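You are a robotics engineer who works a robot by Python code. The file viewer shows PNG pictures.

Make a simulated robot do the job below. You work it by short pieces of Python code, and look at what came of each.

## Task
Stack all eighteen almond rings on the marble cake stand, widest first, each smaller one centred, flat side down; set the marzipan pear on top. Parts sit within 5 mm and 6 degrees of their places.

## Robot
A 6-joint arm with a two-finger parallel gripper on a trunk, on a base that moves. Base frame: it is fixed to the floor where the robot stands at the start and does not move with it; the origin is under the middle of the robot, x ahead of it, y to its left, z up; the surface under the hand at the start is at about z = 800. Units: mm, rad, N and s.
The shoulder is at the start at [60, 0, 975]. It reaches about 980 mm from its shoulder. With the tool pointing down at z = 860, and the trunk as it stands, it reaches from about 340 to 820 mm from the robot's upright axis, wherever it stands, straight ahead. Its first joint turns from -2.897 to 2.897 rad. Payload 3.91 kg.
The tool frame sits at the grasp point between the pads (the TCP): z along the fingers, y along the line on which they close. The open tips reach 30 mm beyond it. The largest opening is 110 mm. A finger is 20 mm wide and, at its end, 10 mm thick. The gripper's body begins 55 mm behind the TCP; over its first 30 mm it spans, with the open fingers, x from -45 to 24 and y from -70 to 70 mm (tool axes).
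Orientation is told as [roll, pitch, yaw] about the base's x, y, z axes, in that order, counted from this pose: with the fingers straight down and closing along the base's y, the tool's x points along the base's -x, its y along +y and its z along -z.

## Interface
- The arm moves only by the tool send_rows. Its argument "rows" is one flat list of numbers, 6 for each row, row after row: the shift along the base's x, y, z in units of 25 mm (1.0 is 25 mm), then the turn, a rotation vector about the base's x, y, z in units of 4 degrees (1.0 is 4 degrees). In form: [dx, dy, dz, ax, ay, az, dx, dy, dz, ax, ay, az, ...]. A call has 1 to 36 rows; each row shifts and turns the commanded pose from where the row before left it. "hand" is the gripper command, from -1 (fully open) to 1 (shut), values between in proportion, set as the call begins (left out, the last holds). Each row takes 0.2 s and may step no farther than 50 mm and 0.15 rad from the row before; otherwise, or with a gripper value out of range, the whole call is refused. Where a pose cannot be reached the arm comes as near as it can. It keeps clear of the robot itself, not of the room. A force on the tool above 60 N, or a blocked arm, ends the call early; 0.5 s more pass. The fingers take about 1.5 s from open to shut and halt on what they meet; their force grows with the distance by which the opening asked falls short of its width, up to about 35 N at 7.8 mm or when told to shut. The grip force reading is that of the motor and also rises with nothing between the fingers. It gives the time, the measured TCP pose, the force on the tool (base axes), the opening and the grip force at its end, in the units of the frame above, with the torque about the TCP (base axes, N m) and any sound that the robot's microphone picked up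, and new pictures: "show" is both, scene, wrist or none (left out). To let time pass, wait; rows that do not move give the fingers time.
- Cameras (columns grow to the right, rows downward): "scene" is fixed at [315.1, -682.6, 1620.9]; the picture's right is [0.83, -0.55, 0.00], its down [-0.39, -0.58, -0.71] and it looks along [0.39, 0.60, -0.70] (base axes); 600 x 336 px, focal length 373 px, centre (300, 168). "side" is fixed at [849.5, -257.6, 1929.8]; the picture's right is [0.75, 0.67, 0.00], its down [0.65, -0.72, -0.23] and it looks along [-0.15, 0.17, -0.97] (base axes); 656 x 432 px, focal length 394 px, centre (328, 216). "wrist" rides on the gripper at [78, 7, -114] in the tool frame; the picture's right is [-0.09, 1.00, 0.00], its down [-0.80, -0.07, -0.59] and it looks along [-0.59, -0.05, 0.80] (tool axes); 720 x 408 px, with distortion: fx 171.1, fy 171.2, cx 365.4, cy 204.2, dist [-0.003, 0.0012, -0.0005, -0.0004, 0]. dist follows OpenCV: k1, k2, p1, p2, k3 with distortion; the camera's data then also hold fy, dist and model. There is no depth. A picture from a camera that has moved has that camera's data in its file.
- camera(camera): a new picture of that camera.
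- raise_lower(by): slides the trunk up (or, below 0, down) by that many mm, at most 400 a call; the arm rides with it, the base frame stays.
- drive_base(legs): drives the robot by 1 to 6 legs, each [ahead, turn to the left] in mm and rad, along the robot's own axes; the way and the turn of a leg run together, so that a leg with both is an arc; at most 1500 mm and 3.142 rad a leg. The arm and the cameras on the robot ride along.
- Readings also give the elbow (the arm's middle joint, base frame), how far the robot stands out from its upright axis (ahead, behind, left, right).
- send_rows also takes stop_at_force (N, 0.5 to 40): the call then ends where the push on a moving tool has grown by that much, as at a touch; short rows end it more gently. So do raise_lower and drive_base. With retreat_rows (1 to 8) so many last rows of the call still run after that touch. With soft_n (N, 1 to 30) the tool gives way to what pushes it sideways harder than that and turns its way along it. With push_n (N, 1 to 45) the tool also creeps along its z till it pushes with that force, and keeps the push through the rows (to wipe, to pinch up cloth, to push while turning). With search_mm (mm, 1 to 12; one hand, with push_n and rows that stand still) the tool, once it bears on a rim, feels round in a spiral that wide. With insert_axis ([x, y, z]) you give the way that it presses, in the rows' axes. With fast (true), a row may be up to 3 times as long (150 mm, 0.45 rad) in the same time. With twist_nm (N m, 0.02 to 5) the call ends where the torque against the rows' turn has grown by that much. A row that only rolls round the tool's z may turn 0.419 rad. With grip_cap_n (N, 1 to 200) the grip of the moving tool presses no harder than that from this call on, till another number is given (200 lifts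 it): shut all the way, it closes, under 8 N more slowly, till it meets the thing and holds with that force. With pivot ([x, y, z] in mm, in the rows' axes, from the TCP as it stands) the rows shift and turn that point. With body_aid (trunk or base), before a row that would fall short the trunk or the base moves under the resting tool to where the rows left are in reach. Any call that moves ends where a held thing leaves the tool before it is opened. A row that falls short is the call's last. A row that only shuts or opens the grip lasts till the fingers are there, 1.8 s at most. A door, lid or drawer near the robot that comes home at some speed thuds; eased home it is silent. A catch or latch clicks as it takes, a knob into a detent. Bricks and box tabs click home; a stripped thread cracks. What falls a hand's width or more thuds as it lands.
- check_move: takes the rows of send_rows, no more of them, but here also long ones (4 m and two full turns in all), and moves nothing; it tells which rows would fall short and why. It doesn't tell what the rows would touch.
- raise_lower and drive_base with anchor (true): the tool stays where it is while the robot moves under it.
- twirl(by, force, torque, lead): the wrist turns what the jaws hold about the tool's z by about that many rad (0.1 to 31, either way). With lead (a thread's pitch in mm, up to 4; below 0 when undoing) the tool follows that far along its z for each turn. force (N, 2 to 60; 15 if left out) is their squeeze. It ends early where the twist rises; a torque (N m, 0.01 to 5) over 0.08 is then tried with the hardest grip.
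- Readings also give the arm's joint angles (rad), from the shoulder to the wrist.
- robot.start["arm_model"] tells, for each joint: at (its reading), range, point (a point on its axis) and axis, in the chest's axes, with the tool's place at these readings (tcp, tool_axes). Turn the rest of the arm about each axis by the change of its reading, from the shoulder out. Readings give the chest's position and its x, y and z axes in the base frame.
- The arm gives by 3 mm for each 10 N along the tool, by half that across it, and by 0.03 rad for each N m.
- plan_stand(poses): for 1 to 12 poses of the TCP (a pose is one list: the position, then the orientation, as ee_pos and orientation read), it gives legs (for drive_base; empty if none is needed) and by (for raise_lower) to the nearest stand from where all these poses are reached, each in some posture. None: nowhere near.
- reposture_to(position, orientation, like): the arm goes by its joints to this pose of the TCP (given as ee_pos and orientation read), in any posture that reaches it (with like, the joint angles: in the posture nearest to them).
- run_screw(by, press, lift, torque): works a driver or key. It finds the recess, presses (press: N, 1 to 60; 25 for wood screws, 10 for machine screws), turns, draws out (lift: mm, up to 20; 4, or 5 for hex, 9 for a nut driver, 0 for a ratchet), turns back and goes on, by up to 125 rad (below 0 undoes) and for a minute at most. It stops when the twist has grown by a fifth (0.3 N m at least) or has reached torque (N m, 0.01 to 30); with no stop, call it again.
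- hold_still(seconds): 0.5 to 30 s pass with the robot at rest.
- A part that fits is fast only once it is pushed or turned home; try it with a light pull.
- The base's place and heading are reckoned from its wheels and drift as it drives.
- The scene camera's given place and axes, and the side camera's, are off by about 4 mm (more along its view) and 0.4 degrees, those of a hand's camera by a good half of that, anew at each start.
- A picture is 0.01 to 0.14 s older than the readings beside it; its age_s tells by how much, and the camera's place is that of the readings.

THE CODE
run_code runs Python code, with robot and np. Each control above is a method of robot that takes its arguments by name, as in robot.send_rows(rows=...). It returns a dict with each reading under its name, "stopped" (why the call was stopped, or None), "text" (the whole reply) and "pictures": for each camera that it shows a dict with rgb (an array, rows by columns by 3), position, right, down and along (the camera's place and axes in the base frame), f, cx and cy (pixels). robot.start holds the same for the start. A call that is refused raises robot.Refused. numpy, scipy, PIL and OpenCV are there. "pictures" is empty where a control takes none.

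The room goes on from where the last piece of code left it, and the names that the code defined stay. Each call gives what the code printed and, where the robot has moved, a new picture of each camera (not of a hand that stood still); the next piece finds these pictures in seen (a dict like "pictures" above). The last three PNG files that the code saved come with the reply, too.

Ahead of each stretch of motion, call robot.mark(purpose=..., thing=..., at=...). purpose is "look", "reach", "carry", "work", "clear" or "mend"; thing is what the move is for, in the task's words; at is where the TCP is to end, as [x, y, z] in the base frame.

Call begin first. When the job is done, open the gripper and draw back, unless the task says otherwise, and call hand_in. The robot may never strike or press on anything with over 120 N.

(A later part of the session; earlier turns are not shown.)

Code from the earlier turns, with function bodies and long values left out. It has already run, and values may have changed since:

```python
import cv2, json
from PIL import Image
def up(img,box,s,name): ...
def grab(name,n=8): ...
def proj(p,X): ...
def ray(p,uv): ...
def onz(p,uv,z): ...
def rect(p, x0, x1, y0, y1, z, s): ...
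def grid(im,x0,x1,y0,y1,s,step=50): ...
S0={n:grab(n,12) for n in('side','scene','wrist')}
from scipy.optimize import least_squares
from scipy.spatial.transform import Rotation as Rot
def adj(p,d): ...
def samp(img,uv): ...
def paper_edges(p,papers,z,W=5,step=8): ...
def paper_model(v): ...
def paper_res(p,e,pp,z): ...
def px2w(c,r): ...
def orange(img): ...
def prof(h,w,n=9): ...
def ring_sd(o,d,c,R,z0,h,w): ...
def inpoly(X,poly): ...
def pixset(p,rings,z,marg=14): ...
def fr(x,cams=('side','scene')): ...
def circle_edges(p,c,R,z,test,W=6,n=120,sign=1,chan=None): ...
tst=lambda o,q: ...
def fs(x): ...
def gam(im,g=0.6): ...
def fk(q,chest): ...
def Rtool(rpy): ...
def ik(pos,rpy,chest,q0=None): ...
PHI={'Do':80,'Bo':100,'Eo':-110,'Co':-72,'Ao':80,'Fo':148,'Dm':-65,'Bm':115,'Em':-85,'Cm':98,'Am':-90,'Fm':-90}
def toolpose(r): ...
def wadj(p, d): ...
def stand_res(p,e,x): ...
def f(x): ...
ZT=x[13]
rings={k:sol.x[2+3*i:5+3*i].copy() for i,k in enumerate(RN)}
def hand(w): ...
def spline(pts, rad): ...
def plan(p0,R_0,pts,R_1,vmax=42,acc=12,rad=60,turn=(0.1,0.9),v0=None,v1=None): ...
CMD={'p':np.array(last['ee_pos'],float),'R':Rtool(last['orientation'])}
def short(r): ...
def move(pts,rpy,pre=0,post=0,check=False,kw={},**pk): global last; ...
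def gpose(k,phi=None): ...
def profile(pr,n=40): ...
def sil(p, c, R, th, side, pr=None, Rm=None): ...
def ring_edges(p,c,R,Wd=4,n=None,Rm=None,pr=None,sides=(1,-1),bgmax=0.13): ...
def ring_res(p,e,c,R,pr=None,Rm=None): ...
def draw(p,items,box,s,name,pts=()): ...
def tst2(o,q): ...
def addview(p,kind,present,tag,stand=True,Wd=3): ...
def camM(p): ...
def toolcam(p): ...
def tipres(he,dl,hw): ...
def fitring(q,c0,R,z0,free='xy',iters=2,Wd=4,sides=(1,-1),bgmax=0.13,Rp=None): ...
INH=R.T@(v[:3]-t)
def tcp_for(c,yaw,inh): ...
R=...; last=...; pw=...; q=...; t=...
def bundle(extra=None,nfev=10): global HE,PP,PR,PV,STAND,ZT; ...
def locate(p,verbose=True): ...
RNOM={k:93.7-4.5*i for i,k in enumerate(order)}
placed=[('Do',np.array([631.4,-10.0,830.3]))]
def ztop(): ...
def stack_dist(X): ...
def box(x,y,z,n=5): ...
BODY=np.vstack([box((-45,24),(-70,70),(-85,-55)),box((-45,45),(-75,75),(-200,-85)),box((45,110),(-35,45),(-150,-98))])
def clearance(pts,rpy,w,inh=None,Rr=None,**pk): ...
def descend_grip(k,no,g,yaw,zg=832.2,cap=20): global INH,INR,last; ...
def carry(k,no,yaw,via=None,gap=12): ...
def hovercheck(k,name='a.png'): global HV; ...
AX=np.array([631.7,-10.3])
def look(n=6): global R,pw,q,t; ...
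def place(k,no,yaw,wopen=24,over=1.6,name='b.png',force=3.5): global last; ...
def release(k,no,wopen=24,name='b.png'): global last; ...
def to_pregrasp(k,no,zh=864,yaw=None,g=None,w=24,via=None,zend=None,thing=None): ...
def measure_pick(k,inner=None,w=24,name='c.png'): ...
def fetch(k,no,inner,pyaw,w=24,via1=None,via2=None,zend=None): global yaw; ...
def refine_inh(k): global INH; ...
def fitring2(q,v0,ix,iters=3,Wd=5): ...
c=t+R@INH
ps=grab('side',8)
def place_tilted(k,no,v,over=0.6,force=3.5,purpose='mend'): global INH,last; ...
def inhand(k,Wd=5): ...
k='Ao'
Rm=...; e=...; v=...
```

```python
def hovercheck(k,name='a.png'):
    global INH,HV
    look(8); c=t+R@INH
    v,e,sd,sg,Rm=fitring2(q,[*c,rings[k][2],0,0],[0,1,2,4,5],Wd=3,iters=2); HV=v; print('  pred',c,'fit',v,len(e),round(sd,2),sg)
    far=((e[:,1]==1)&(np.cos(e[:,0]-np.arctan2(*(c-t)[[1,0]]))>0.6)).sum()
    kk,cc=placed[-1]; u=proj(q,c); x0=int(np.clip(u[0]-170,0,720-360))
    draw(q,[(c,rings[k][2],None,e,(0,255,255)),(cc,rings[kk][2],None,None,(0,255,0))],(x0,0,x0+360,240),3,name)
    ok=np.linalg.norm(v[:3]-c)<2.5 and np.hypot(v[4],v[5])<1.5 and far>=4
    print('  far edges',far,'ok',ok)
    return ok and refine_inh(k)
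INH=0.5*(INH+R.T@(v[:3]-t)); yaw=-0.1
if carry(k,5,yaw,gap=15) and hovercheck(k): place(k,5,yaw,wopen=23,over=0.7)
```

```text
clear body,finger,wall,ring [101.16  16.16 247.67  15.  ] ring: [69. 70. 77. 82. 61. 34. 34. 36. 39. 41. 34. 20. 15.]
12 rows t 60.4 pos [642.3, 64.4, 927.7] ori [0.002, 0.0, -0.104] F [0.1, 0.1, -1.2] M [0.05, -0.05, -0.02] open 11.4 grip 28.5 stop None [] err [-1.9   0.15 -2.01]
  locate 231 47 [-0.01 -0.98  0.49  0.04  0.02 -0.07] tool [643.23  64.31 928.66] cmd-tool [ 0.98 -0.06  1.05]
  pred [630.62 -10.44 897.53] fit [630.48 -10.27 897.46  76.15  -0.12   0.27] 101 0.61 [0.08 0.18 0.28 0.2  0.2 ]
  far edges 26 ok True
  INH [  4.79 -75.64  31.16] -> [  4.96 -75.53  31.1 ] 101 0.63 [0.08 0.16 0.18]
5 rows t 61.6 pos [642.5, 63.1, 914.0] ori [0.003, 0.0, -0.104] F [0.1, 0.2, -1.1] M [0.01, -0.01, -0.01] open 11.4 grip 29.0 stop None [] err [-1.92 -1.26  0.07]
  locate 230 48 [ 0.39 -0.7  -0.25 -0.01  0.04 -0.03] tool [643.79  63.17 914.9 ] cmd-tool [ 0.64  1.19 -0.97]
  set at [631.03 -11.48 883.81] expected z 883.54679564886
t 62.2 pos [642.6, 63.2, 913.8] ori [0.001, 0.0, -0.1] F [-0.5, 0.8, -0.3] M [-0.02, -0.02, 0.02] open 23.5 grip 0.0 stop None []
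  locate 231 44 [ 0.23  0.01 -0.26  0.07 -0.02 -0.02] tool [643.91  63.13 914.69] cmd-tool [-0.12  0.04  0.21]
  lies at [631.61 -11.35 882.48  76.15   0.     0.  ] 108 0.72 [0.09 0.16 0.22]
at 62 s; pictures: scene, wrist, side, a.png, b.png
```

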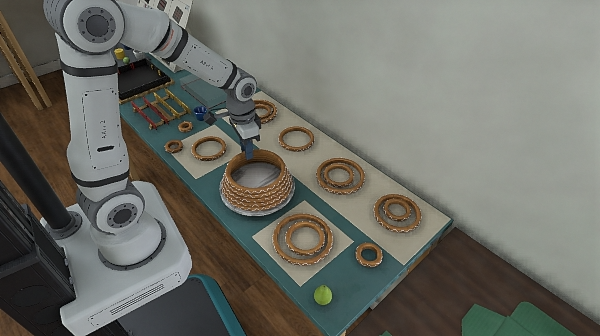

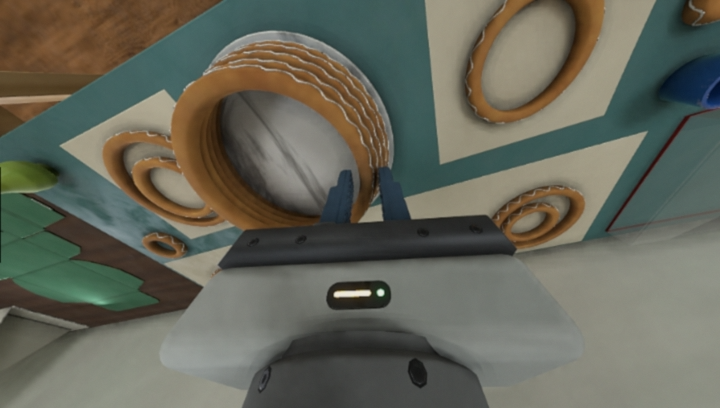

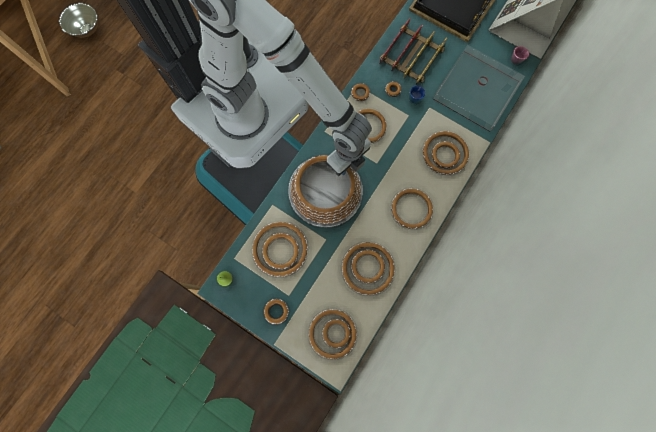

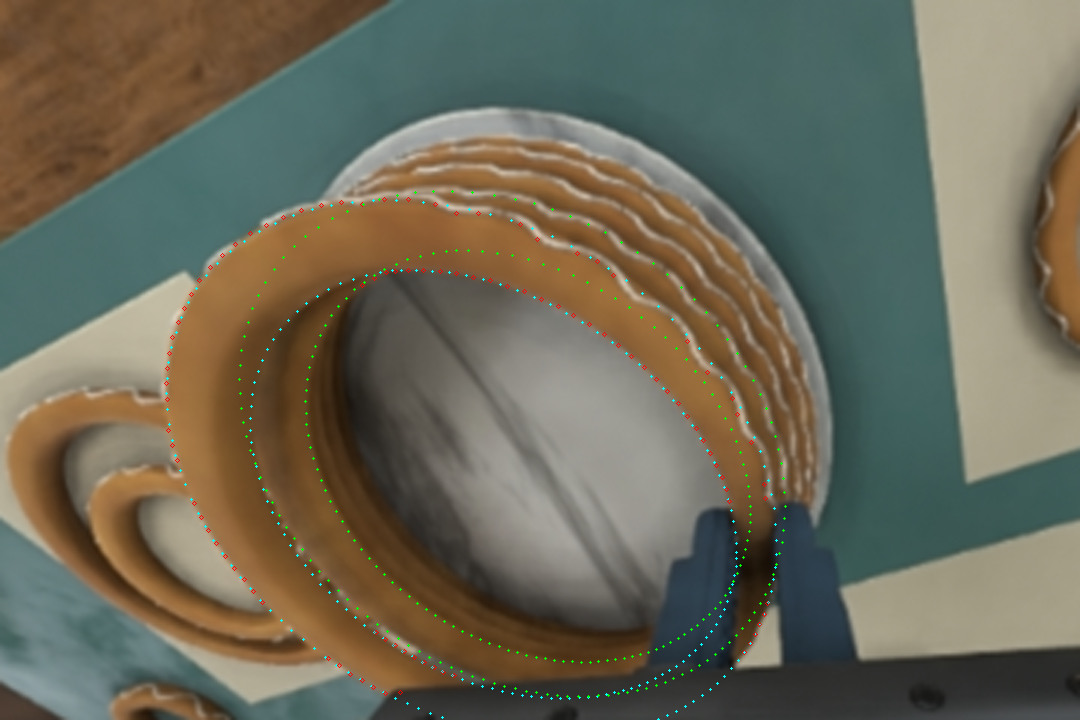

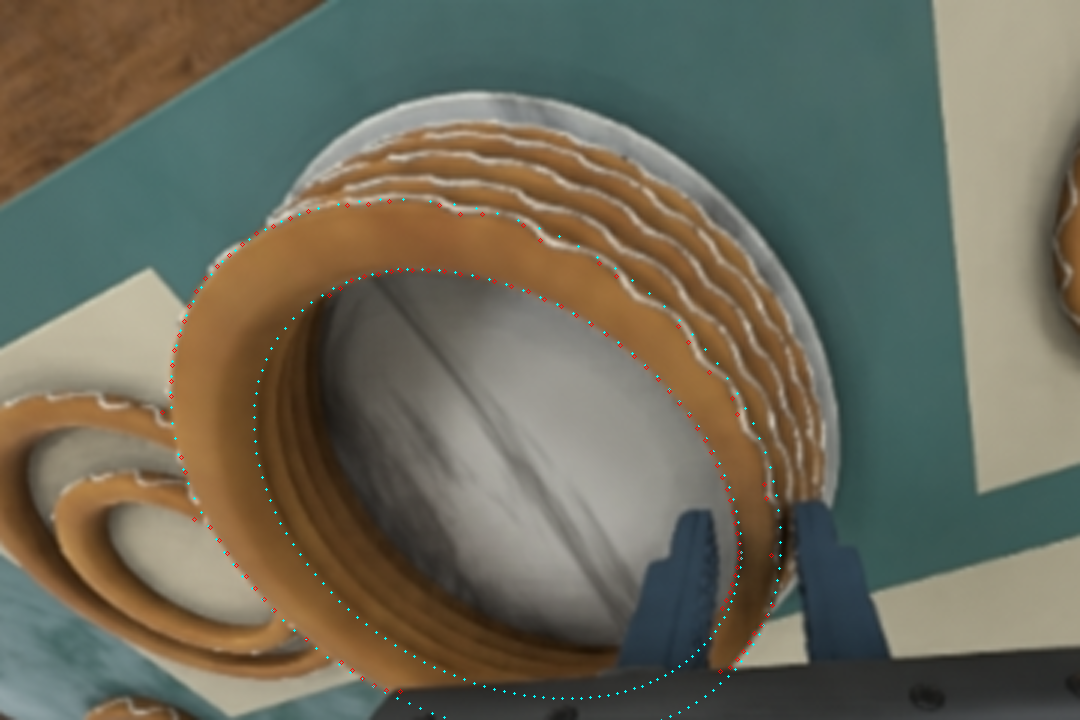

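```python
RH=13.0
def fetch(k,no,inner,pyaw,w=23,via1=None,via2=None,zend=None):
    global yaw
    if not to_pregrasp(k,no,w=w,via=via1,zend=zend): return False
    if not measure_pick(k,inner,w): print('CHECK'); return False
    g,yaw=gpose(k)
    if not descend_grip(k,no,g,yaw,zg=832.0,cap=30): print('CHECK GRIP'); return False
    yaw=pyaw
    if not carry(k,no,yaw,via=via2,gap=14): return False
    return hovercheck(k)
g,yw=gpose('Fo'); print(g,yw)
B=np.r_[g,832]+BODY@Rtool([0,0,yw]).T; print(stack_dist(B).min())
if fetch('Fo',6,'Fm',0.35): place('Fo',6,yaw,wopen=23,over=0.9)
```

```text
[ 585.76 -185.36] 1.0122909661567112
39.977309092834005
  clear body,wall [ 50.63 251.86] fingers [ 0.  0.  5. 25. 36. 36. 36. 36. 36. 36. 37. 52. 68. 75. 69. 61. 58. 58.]
17 rows t 65.9 pos [586.3, -185.7, 862.5] ori [0.0, -0.002, 1.012] F [0.3, 0.1, 0.2] M [-0.02, -0.02, -0.01] open 23.5 grip 0.0 stop None [] err [ 0.54 -0.34 -1.5 ]
  locate 131 0 [ 1.64  0.48 -0.58  0.02  0.   -0.07] tool [ 586.11 -183.94  864.26] cmd-tool [-0.35 -1.42 -0.26]
   Fo [ 646.24 -223.62   71.31] 168 0.37 was [ 646.   -223.     71.04] nom 71.2
   Fm [ 652.19 -226.71   44.44] 109 0.42 was [ 651.99 -225.88   44.32] nom 44.2
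   finger to inner ring 5.3
  step [ -0.35  -1.9  -32.26]
6 rows t 67.8 pos [585.6, -187.2, 830.3] ori [0.0, -0.002, 1.012] F [0.7, 0.0, 0.5] M [-0.01, 0.01, -0.01] open 23.5 grip 0.0 stop None [] err [-0.16 -1.37 -1.7 ]
t 68.9 pos [585.7, -187.2, 830.2] ori [0.002, -0.002, 1.012] F [-0.7, -0.3, -0.5] M [0.02, 0.03, 0.01] open 13.1 grip 29.6 stop None []
  locate 88 0 [ 1.14  0.5   0.52  0.01  0.02 -0.01] tool [ 586.2  -186.76  831.59] cmd-tool [-0.44  0.92  0.41]
  held [ 647.85 -223.2   800.41   71.31    0.      0.  ] 118 0.42905386179022104 INH [ -1.85 -71.61  31.12]
  clear body,finger,wall,ring [ 40.73  15.12 293.4   14.  ] ring: [27. 27. 27. 32. 38. 28. 22. 27. 31. 35. 39. 33. 19. 14.]
13 rows t 70.7 pos [589.5, -130.1, 947.6] ori [-0.007, 0.004, 0.817] F [0.1, 0.6, 1.6] M [-0.06, 0.01, 0.0] open 0.0 grip 0.0 stop stopped in row 8: the held thing left the tool; the commanded pose is now the measured one [] err [ -16.09 -186.19    6.33]
at 71 s; pictures: scene, wrist, side, c.png
```

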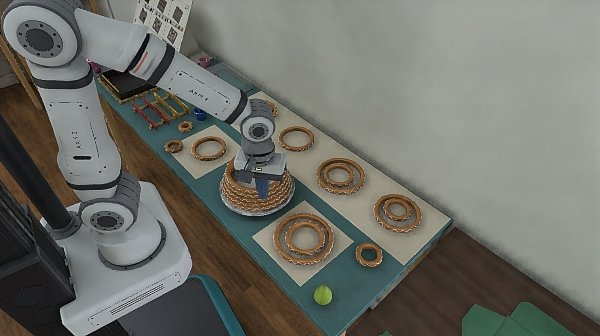

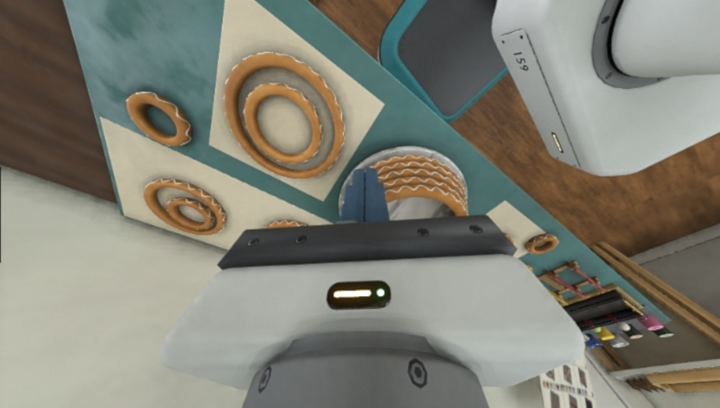

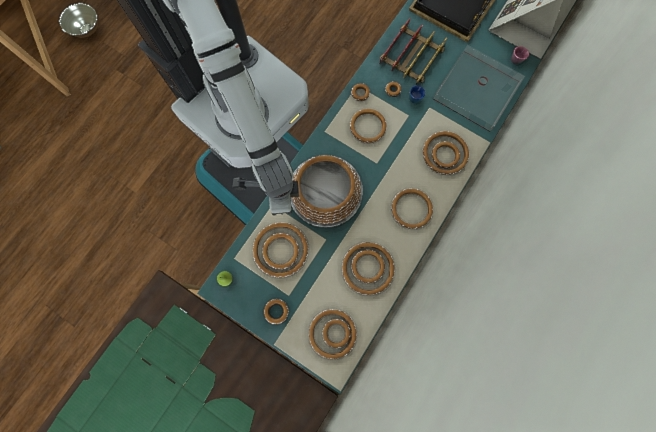

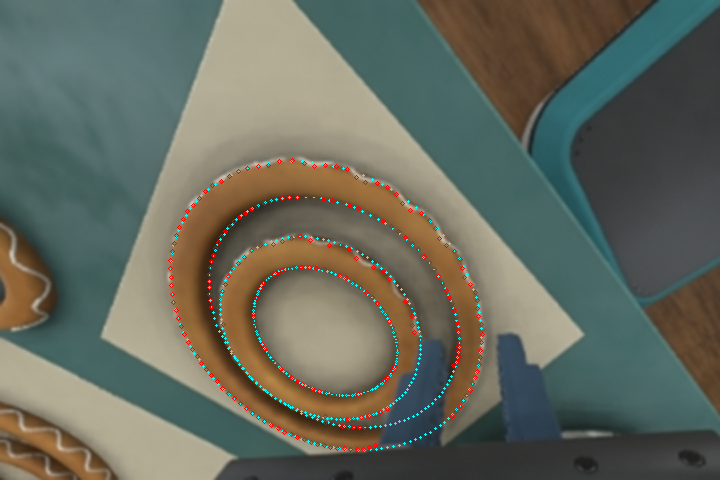

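```python
print(last['text'])
pgrasp=pw; qgrasp=q
CMD['R']=Rtool(last['orientation'])
look(8); it=[]
for kk in('Fo','Fm'):
    v,e,sd,sg,Rm=fitring2(q,[*rings[kk][:2],ZT,rings[kk][2],0,0],[0,1],Wd=5); print(kk,v,len(e),sd,'before',rings[kk]); it.append((v[:3],v[3],Rm,e,(0,255,255)))
    v2,e,sd,sg,Rm=fitring2(qgrasp,[*rings[kk][:2],ZT,rings[kk][2],0,0],[0,1,2,4,5],Wd=3); print('   at grasp',v2,len(e),sd)
for kk,cc in placed: it.append((cc,rings[kk][2],None,None,(0,255,0)))
draw(q,it,(200,30,490,230),5,'a.png')
up(pgrasp['rgb'].astype(np.uint8),(170,50,430,240),5,'b.png')
ps=grab('side',8); a=cv2.resize(ps['rgb'][215:285,245:315],(700,700),interpolation=cv2.INTER_CUBIC); b=cv2.resize(S0['side']['rgb'][215:285,245:315],(700,700),interpolation=cv2.INTER_CUBIC)
Image.fromarray(np.clip(np.hstack([b,a]),0,255).astype(np.uint8)).save('c.png')
```

```text
time: 70.7
ee_pos: [589.5, -130.1, 947.6]
orientation: [-0.007, 0.004, 0.817]
contact_force: [0.1, 0.6, 1.6]
moment: [-0.06, 0.01, 0.0]
opening: 0.0
grip_force: 0.0
joint angles: [0.389, 0.01, 0.0, 2.302, -0.007, 0.826, -1.203]
elbow: [313.7, -14.6, 1376.4]
joints allow a turn about the tool's z of: [4.189, -1.745]
trunk travel left (down, up): [-400.0, 210.0]
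robot x, y, heading: [213.0, -1.5, -0.001]
stands out: [432.0, 260.0, 263.0, 263.0]
chest position: [213.3, 0.7, 976.0]
chest axes: [[1.0, 0.0007, 0.0002], [-0.0007, 1.0, -0.0013], [-0.0002, 0.0013, 1.0]]
stopped in row 8: the held thing left the tool; the commanded pose is now the measured one
  locate 225 48 [ 1.33  0.08  0.06  0.01  0.12 -0.05] tool [ 590.7  -128.4   948.78] cmd-tool [-1.2  -1.7  -1.18]
Fo [ 648.88 -223.63  800.41   71.31    0.      0.  ] 218 0.24480882701370485 before [ 646.24 -223.62   71.31]
   at grasp [ 647.73 -223.11  800.62   71.31   -0.08    0.06] 118 0.46447968155776537
Fm [ 652.3  -226.32  800.41   44.44    0.      0.  ] 132 0.33072024337388634 before [ 652.19 -226.71   44.44]
   at grasp [ 653.03 -226.72  799.22   44.44    0.2    -0.7 ] 106 0.619468162843987
at 71 s; pictures: a.png, b.png, c.png
```

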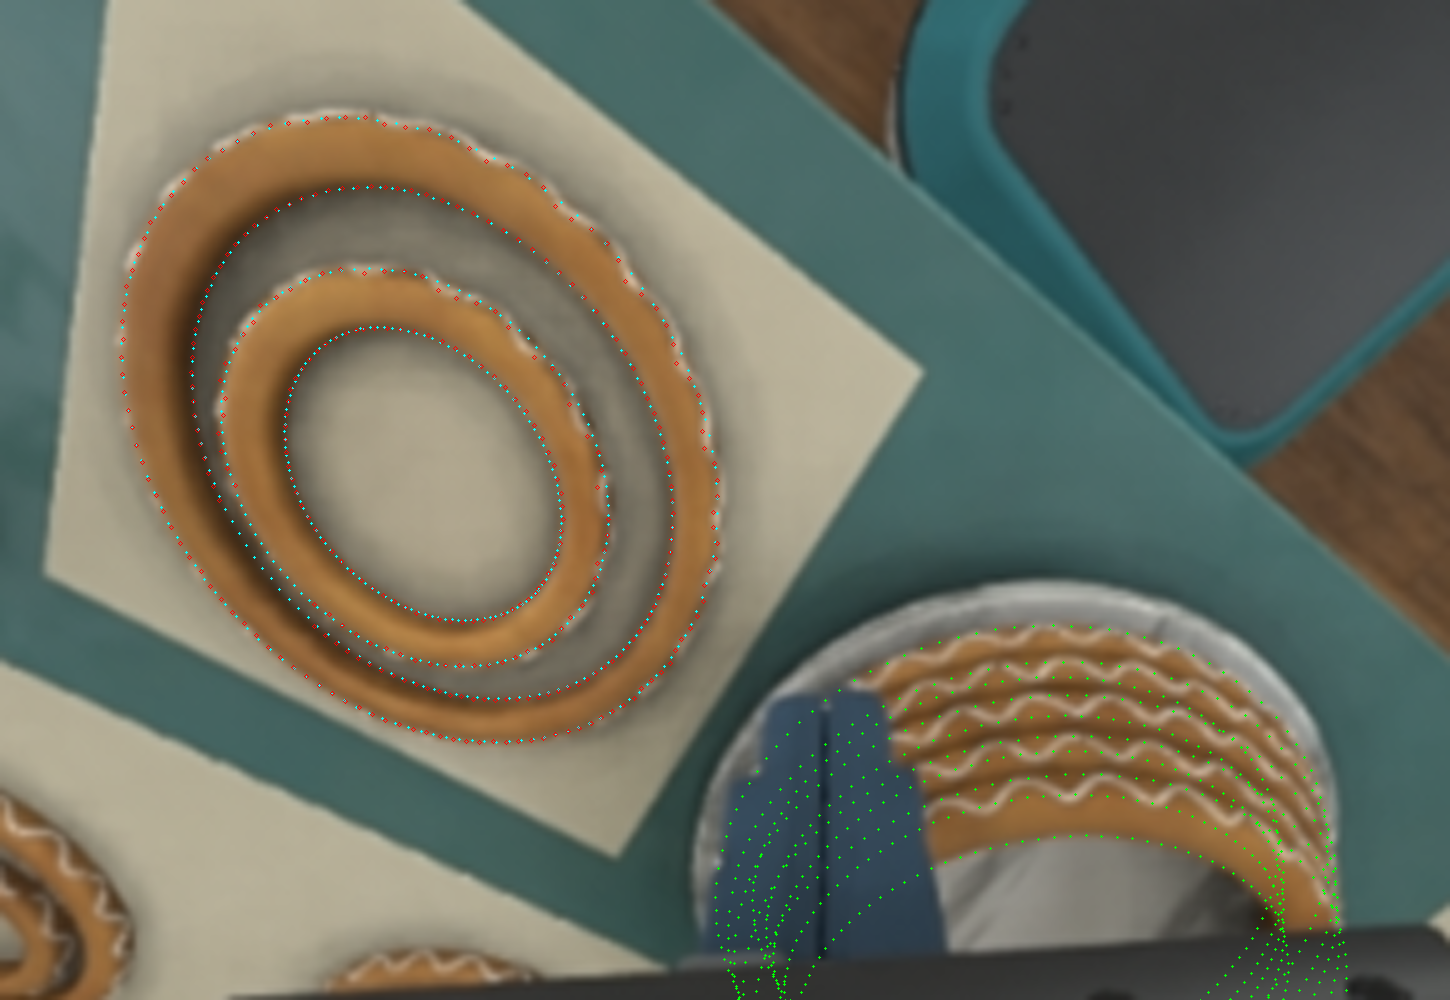

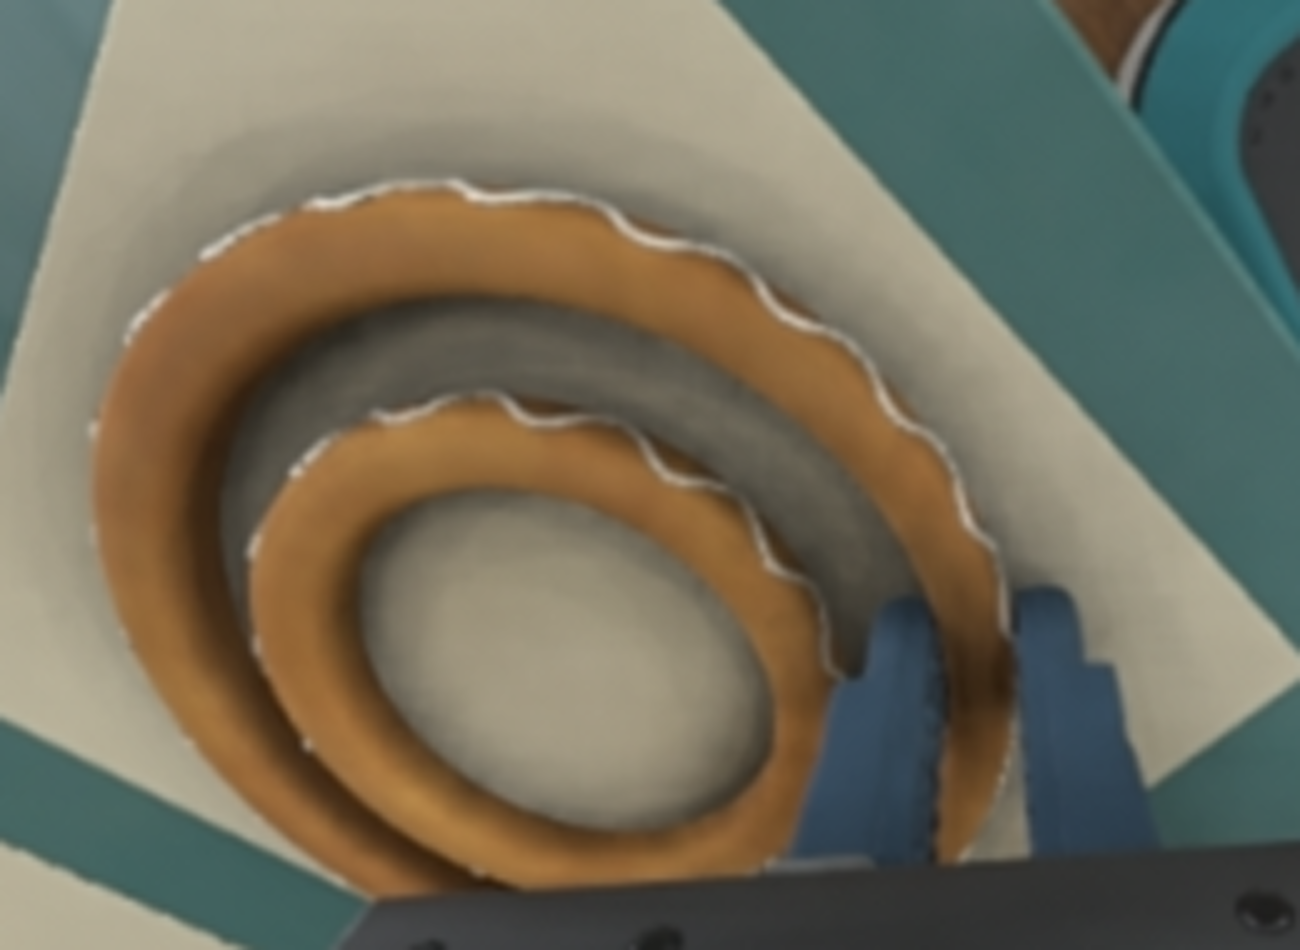

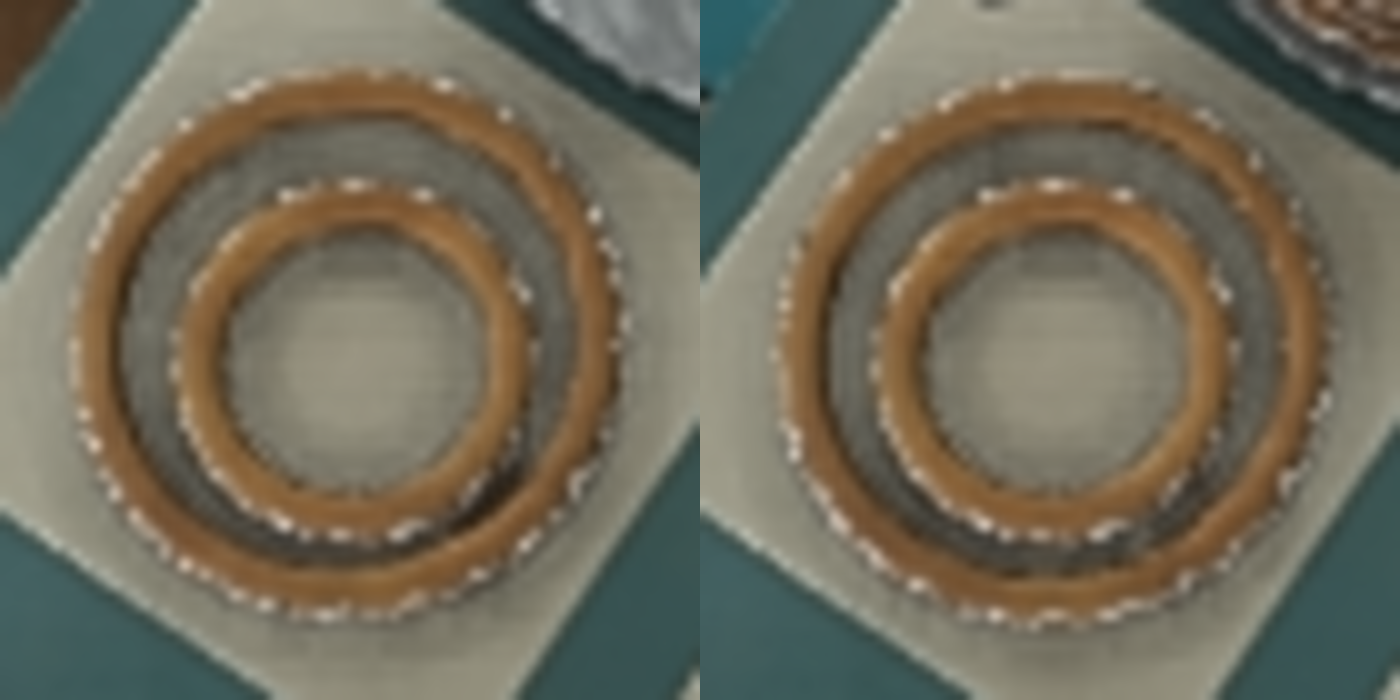

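```python
v,e,sd,sg,Rm=fitring2(q,[*rings['Fo'][:2],ZT,rings['Fo'][2],0,0],[0,1],Wd=5); rings['Fo'][:2]=v[:2]
rings['Fm'][:2]=[652.3,-226.5]
k='Fo'
for ph in(120,130,140,150):
    g,yw=gpose(k,ph); a=np.radians(ph); f=g-np.array([np.cos(a),np.sin(a)])*21.5
    print(ph,np.linalg.norm(f-rings['Fm'][:2])-rings['Fm'][2]-6.8,stack_dist(np.r_[g,832]+BODY@Rtool([0,0,yw]).T).min())
PHI[k]=140; g,yaw=gpose(k)
pts=[[g[0],g[1],935],[g[0],g[1],864]]; pk=dict(rad=50,vmax=36,acc=11)
cl,P=clearance(pts,[0,0,yaw],23,**pk); print(cl.min(0))
def slow_lift(k,no,yaw,h=22,purpose='carry'):
    robot.mark(purpose=purpose,thing='almond ring %d'%no,at=(CMD['p']+[0,0,h]).tolist())
    r=move([CMD['p']+[0,0,h]],[0,0,yaw],vmax=5,acc=1.5,v0=1.5,v1=4,kw=dict(stop_at_force=10))
    return r['stopped'] is None
if cl[:,:2].min()>15:
    robot.mark(purpose='mend',thing='almond ring 6',at=[g[0],g[1],832])
    r=move(pts,[0,0,yaw],kw=dict(hand=hand(23)),**pk)
    if measure_pick(k,'Fm',23):
        g,yaw=gpose(k)
        if descend_grip(k,6,g,yaw,zg=832.2,cap=200):
            slow_lift(k,6,yaw,purpose='mend')
            v,e,Rm=inhand(k); draw(q,[(v[:3],v[3],Rm,e,(0,255,255))],(120,0,480,240),3,'a.png')
```

```text
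120 2.7816257658770995 0.0
130 2.9668592864207612 2.8144986472463387
140 3.0290806458900734 20.82181159769144
150 2.9668217887544914 42.90008452895826
[ 33.84  34.04 312.39]
7 rows t 72.6 pos [592.5, -181.2, 862.0] ori [0.001, 0.0, 0.87] F [0.3, 0.4, -0.5] M [0.0, -0.03, 0.02] open 23.0 grip 0.1 stop None [] err [-1.76 -3.41 -2.  ]
  locate 153 16 [0.01 1.15 0.37 0.01 0.04 0.02] tool [ 593.2  -179.26  863.  ] cmd-tool [1.05 1.47 1.  ]
   Fo [ 648.79 -224.07   71.29] 172 0.4 was [ 648.88 -223.63   71.31] nom 71.2
   Fm [ 652.23 -226.6    44.51] 105 0.37 was [ 652.3  -226.5    44.44] nom 44.2
   finger to inner ring 2.7
  step [  0.98   1.02 -30.8 ]
5 rows t 74.4 pos [594.9, -177.9, 830.1] ori [0.003, 0.0, 0.87] F [0.7, -0.1, -0.3] M [0.03, 0.0, 0.0] open 23.0 grip 0.1 stop None [] err [ 0.72  0.34 -2.1 ]
t 75.2 pos [594.2, -179.3, 831.1] ori [0.003, 0.0, 0.87] F [-0.2, 0.1, -0.2] M [0.01, 0.05, 0.01] open 10.8 grip 34.7 stop None []
  locate 140 13 [ 1.43  0.27  0.21  0.01  0.13 -0.02] tool [ 595.53 -177.96  832.14] cmd-tool [-1.35 -0.29  0.06]
  held [ 649.16 -224.49  800.41   71.29    0.      0.  ] 124 0.42605170639898693 INH [  0.92 -71.02  31.69]
6 rows t 76.8 pos [595.3, -179.9, 852.1] ori [0.003, 0.0, 0.87] F [0.4, 0.3, 0.3] M [0.03, -0.02, 0.0] open 12.8 grip 0.0 stop None [] err [-0.23 -1.94 -2.04]
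  locate 153 17 [ 1.11  0.35 -0.14  0.12  0.04 -0.05] tool [ 595.4  -178.38  853.88] cmd-tool [0.13 0.43 0.26]
  pred [ 649.03 -224.92  822.15] fit [ 648.23 -224.86  795.15   71.29   -2.6     1.72] 101 0.63 [0.3  0.18 0.51 0.35 0.56] inh [  1.37 -70.38  58.69]
at 77 s; pictures: scene, wrist, side, c.png, a.png
```

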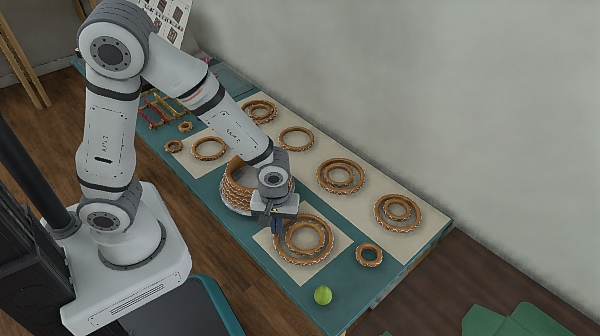

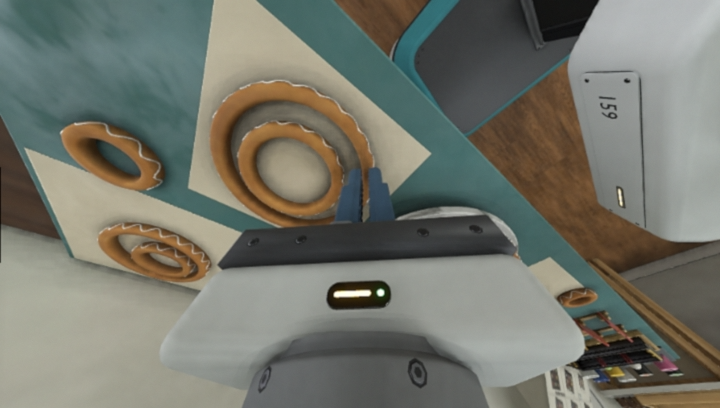

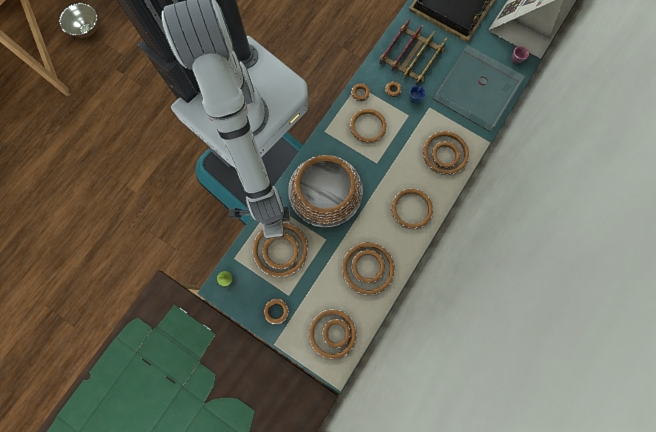

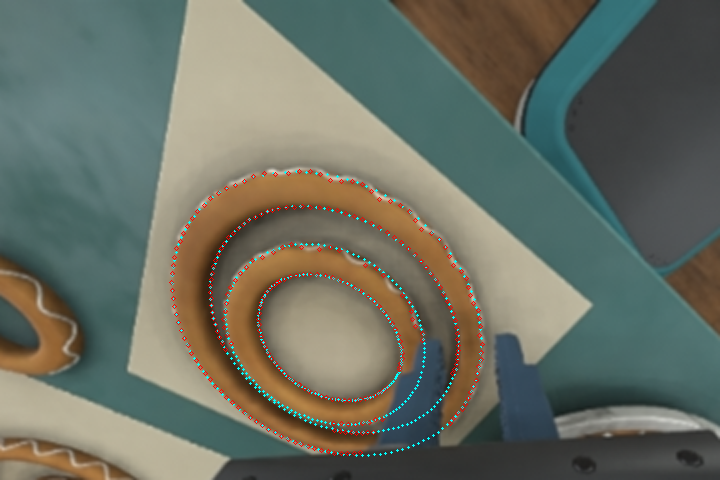

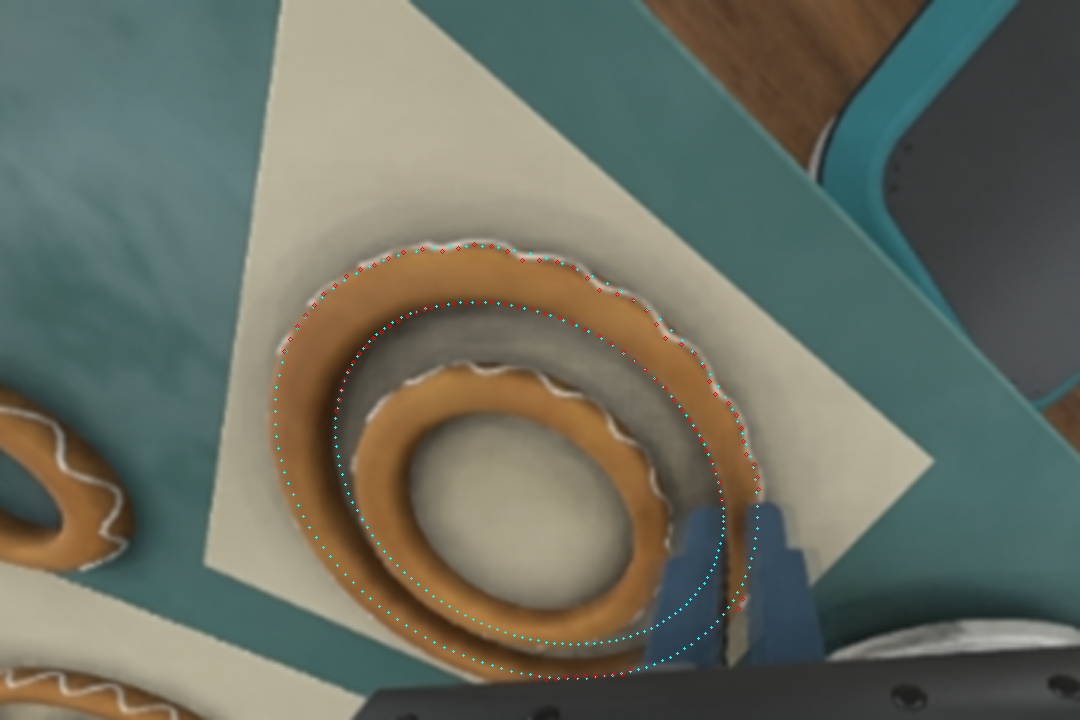

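```python
print(last['text'])
p_old=pw
look(8); it=[]
for kk in('Fo','Fm'):
    v,e,sd,sg,Rm=fitring2(q,[*rings[kk][:2],ZT,rings[kk][2],0,0],[0,1,2,4,5],Wd=4); print(kk,v,len(e),sd,'before',rings[kk]); it.append((v[:3],v[3],Rm,e,(0,255,255)))
draw(q,it,(180,50,440,240),5,'a.png')
a=[cv2.resize(im[150:230,330:400].astype(np.float32),None,fx=8,fy=8,interpolation=cv2.INTER_CUBIC) for im in(p_old['rgb'],pw['rgb'])]
Image.fromarray(np.clip(np.hstack(a),0,255).astype(np.uint8)).save('b.png')
```

```text
time: 76.8
ee_pos: [595.3, -179.9, 852.1]
orientation: [0.003, 0.0, 0.87]
contact_force: [0.4, 0.3, 0.3]
moment: [0.03, -0.02, 0.0]
opening: 12.8
grip_force: 0.0
joint angles: [0.511, 0.26, 0.0, 2.323, 0.002, 0.56, -1.382]
elbow: [394.7, -69.2, 1353.9]
joints allow a turn about the tool's z of: [4.363, -1.571]
trunk travel left (down, up): [-400.0, 210.0]
robot x, y, heading: [213.0, -1.5, -0.001]
stands out: [440.0, 260.0, 263.0, 263.0]
chest position: [214.3, 0.4, 975.5]
chest axes: [[1.0, 0.0006, 0.0], [-0.0006, 1.0, -0.0001], [0.0, 0.0001, 1.0]]
  locate 153 16 [ 1.12  0.34 -0.15  0.12  0.04 -0.05] tool [ 595.42 -178.39  853.87] cmd-tool [-0.01  0.01  0.01]
Fo [ 647.81 -224.01  800.55   71.29    0.04    0.04] 147 0.354533903490527 before [ 648.79 -224.07   71.29]
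Fm [ 652.41 -226.6   800.04   44.51   -0.05   -0.31] 115 0.4533448820759404 before [ 652.23 -226.6    44.51]
at 77 s; pictures: a.png, b.png
```

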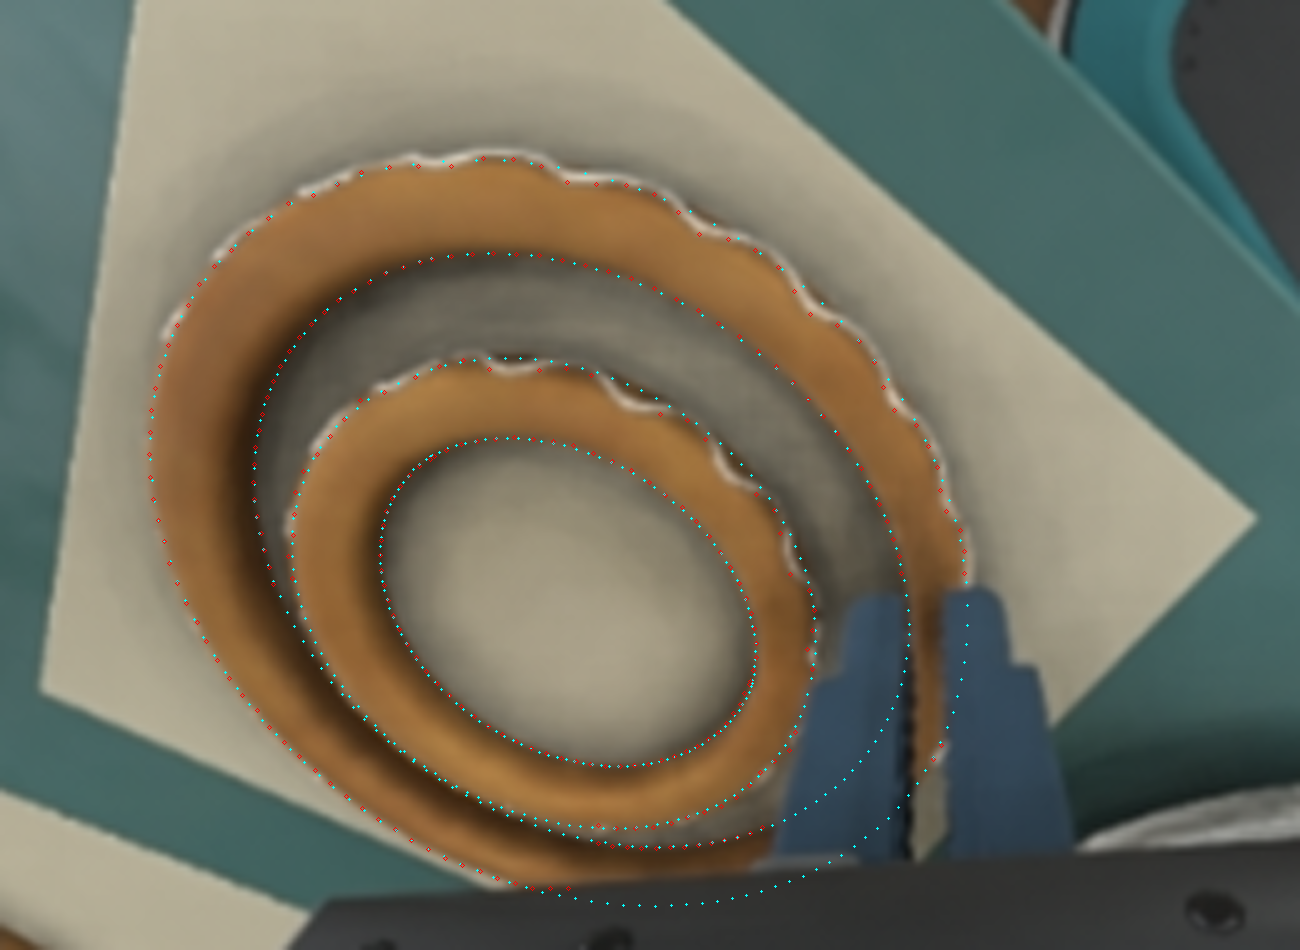

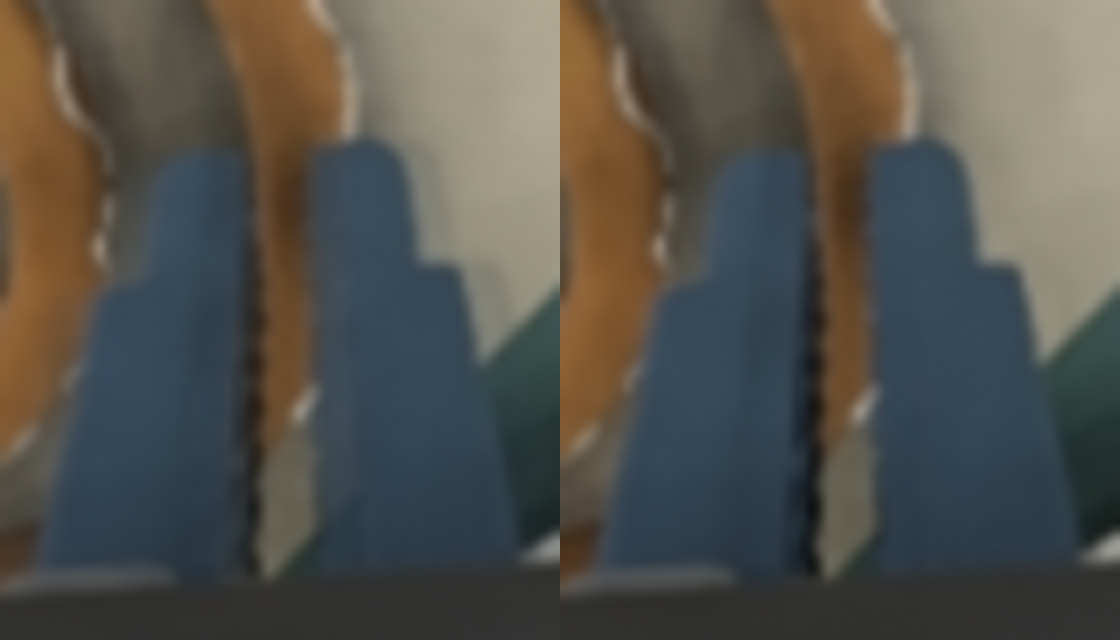

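```python
def lift_check(k,no,yaw,h=48,purpose='carry',name='a.png'):
    global INH
    w0=last['opening']
    robot.mark(purpose=purpose,thing='almond ring %d'%no,at=(CMD['p']+[0,0,h]).tolist())
    r=move([CMD['p']+[0,0,h]],[0,0,yaw],vmax=20,acc=6,v0=4,v1=5)
    if r['stopped'] or abs(r['opening']-w0)>1.2 or r['grip_force']<10: print('LOST?'); look(); return False
    v,e,Rm=inhand(k,Wd=4); n=R.T@(v[:3]-t)
    ok=np.linalg.norm(n-INH)<2.5 and np.hypot(v[4],v[5])<1.8
    if not ok:
        u=proj(q,v[:3]); x0=int(np.clip(u[0]-170,0,360)); draw(q,[(v[:3],v[3],Rm,e,(0,255,255))],(x0,0,x0+360,240),3,name); print('SLIPPED?')
    else: INH=0.5*(INH+n)
    return ok
k='Fo'; rings[k][:2]=[647.85,-224.0]; g,yaw=gpose(k)
robot.mark(purpose='mend',thing='almond ring 6',at=[g[0],g[1],832])
r=robot.send_rows(rows=[0]*6,hand=hand(23)); last=r; print(short(r))
tg=np.r_[g,832.2]
if abs(r['opening']-23)<1.5:
    r=move([[tg[0],tg[1],tg[2]+16],tg],[0,0,yaw],rad=4,vmax=10,acc=5,kw=dict(stop_at_force=6))
    if not r['stopped']:
        r=robot.send_rows(rows=[0]*6,hand=1,grip_cap_n=25); print(short(r)); last=r
        look(); v,e,sd,sg,Rm=fitring(q,rings[k],rings[k][2],ZT,'xy'); INH=R.T@(v[:3]-t); print('  held',v,len(e),sd,'INH',INH)
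        print(lift_check(k,6,yaw,purpose='mend'))
```

```text
t 77.8 pos [595.4, -179.9, 851.9] ori [0.003, 0.0, 0.87] F [0.4, -0.6, -0.3] M [0.02, 0.02, 0.0] open 22.9 grip 0.0 stop None []
5 rows t 79.5 pos [593.0, -179.0, 830.7] ori [0.003, 0.0, 0.87] F [0.0, 0.1, 0.4] M [-0.02, 0.02, -0.03] open 22.9 grip 0.0 stop None [] err [-0.24 -0.83 -1.5 ]
t 80.4 pos [593.1, -178.9, 830.4] ori [0.003, 0.0, 0.87] F [0.4, 1.0, 0.3] M [0.05, -0.11, 0.06] open 11.0 grip 22.6 stop None []
  locate 120 14 [ 1.33  1.98 -0.27 -0.01 -0.01 -0.07] tool [ 593.32 -178.14  831.76] cmd-tool [-0.09 -0.03  0.44]
  held [ 647.57 -223.84  800.41   71.29    0.      0.  ] 120 0.4494203406257411 INH [ -0.11 -70.95  31.31]
6 rows t 82.0 pos [592.8, -178.0, 878.6] ori [0.004, -0.001, 0.87] F [-0.4, -0.2, -0.9] M [0.02, 0.05, 0.0] open 11.0 grip 23.1 stop None [] err [-0.52  0.14 -1.16]
  locate 135 21 [ 1.85  0.09 -0.31  0.02  0.08 -0.02] tool [ 593.14 -177.64  880.66] cmd-tool [ 0.18 -0.51 -0.9 ]
  pred [ 647.32 -223.32  849.17] fit [ 647.   -223.29  849.13   71.29   -0.54    0.39] 132 0.55 [0.22 0.17 0.48 0.27 0.24] inh [  0.06 -70.69  31.35]
True
at 82 s; pictures: scene, wrist, side
```

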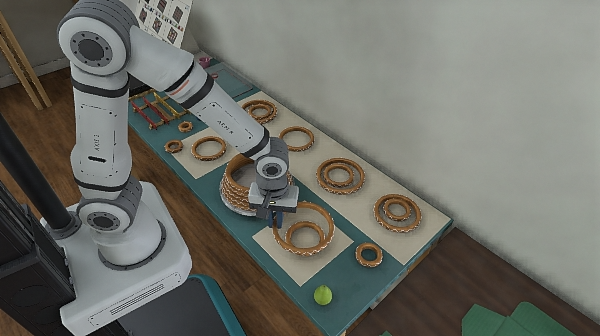

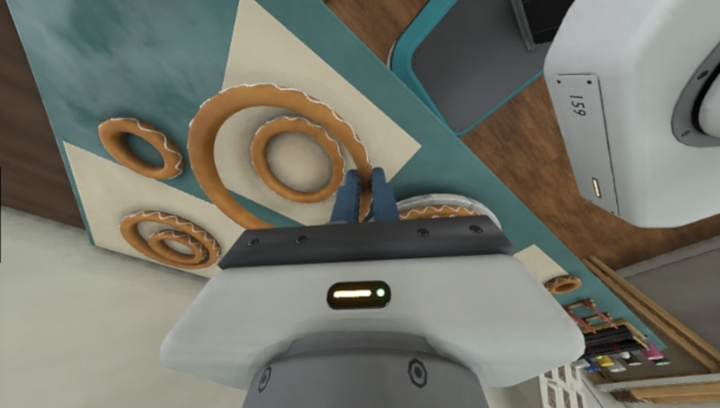

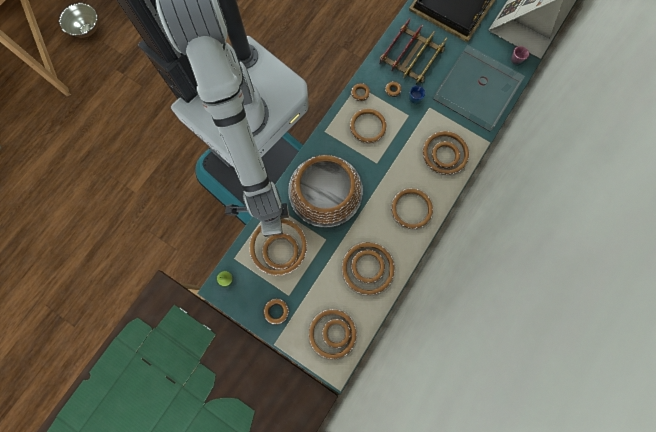

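```python
def carry(k,no,yaw,via=None,gap=13,thing=None,Rr=None):
    tg=tcp_for([AX[0],AX[1],ztop()+gap],yaw,INH); p0=CMD['p']; zc=tg[2]+24; Rr=Rr or RNOM[k]
    for fz in(0.5,0.65,0.8,1.0):
        z1=p0[2]+fz*(zc-p0[2])
        pts=[[p0[0],p0[1],z1]]+(via or [])+[[tg[0],tg[1],zc],tg]; pk=dict(rad=[min(0.8*(z1-p0[2]),80)]+[70]*len(via or [])+[30],vmax=42,acc=11,turn=(0.1,0.85))
        cl,P=clearance(pts,[0,0,yaw],last['opening'],INH,Rr,**pk)
        if cl[1:-2,3].min()>24 and cl[:,0].min()>20 and cl[1:-2,1].min()>22: break
    print('  fz',fz,'clear body,finger,wall,ring',cl.min(0)[:4],'ring:',np.round(cl[:,3]))
    if cl[:,0].min()<12 or cl[:,1].min()<10 or cl[:,3].min()<gap-1.5 or cl[:,2].min()<0: print('NOT MOVED'); return False
    robot.mark(purpose='carry',thing=thing or 'almond ring %d'%no,at=(tg-[0,0,gap]).tolist())
    r=move(pts,[0,0,yaw],**pk); return r['stopped'] is None
yaw=0.35
if carry('Fo',6,yaw) and hovercheck('Fo'): place('Fo',6,yaw,wopen=23,over=0.9)
```

```text
fz 0.8 clear body,finger,wall,ring [ 47.02  14.33 291.59  13.  ] ring: [33. 37. 41. 43. 28. 26. 29. 32. 35. 32. 18. 13.]
11 rows t 84.6 pos [607.2, 56.1, 939.5] ori [0.0, -0.006, 0.351] F [-0.4, 0.4, -0.9] M [0.08, 0.01, -0.01] open 11.0 grip 22.7 stop None [] err [-0.19 -0.12 -0.97]
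  locate 208 48 [ 2.09  0.16  0.38 -0.02 -0.02  0.01] tool [607.71  56.81 941.26] cmd-tool [-0.31 -0.6  -0.79]
  pred [632.12  -9.65 909.9 ] fit [632.24  -9.32 909.67  71.29  -0.56  -0.08] 93 0.43 [0.08 0.13 0.24 0.2  0.17]
  far edges 22 ok True
  INH [ -0.02 -70.82  31.33] -> [ -0.18 -70.31  30.89] 92 0.41 [0.06 0.11 0.15]
5 rows t 86.4 pos [605.7, 53.8, 925.8] ori [0.0, -0.002, 0.35] F [0.1, -1.0, 0.7] M [0.02, 0.03, -0.01] open 11.0 grip 22.6 stop stopped in row 5: the force on the tool changed by as much as was asked; the commanded pose now lies on the row's line, as far along as the tool got [] err [-1.61 -1.96 -0.48]
  locate 189 47 [ 2.16  0.04 -0.02  0.   -0.04  0.02] tool [606.62  55.28 926.86] cmd-tool [-0.92 -1.48 -1.06]
  set at [630.97 -10.86 895.98] expected z 896.1471426293929
t 87.0 pos [605.7, 53.8, 925.6] ori [0.0, -0.001, 0.35] F [0.5, 0.8, 0.7] M [0.03, -0.03, -0.02] open 23.1 grip 0.1 stop None []
  locate 198 45 [ 2.15 -0.01  0.02  0.   -0.02  0.02] tool [606.66  55.27 926.61] cmd-tool [-0.05  0.01  0.25]
  lies at [630.95 -10.8  896.1   71.29   0.     0.  ] 107 0.73 [0.11 0.15 0.23]
at 87 s; pictures: scene, wrist, side, a.png, b.png
```

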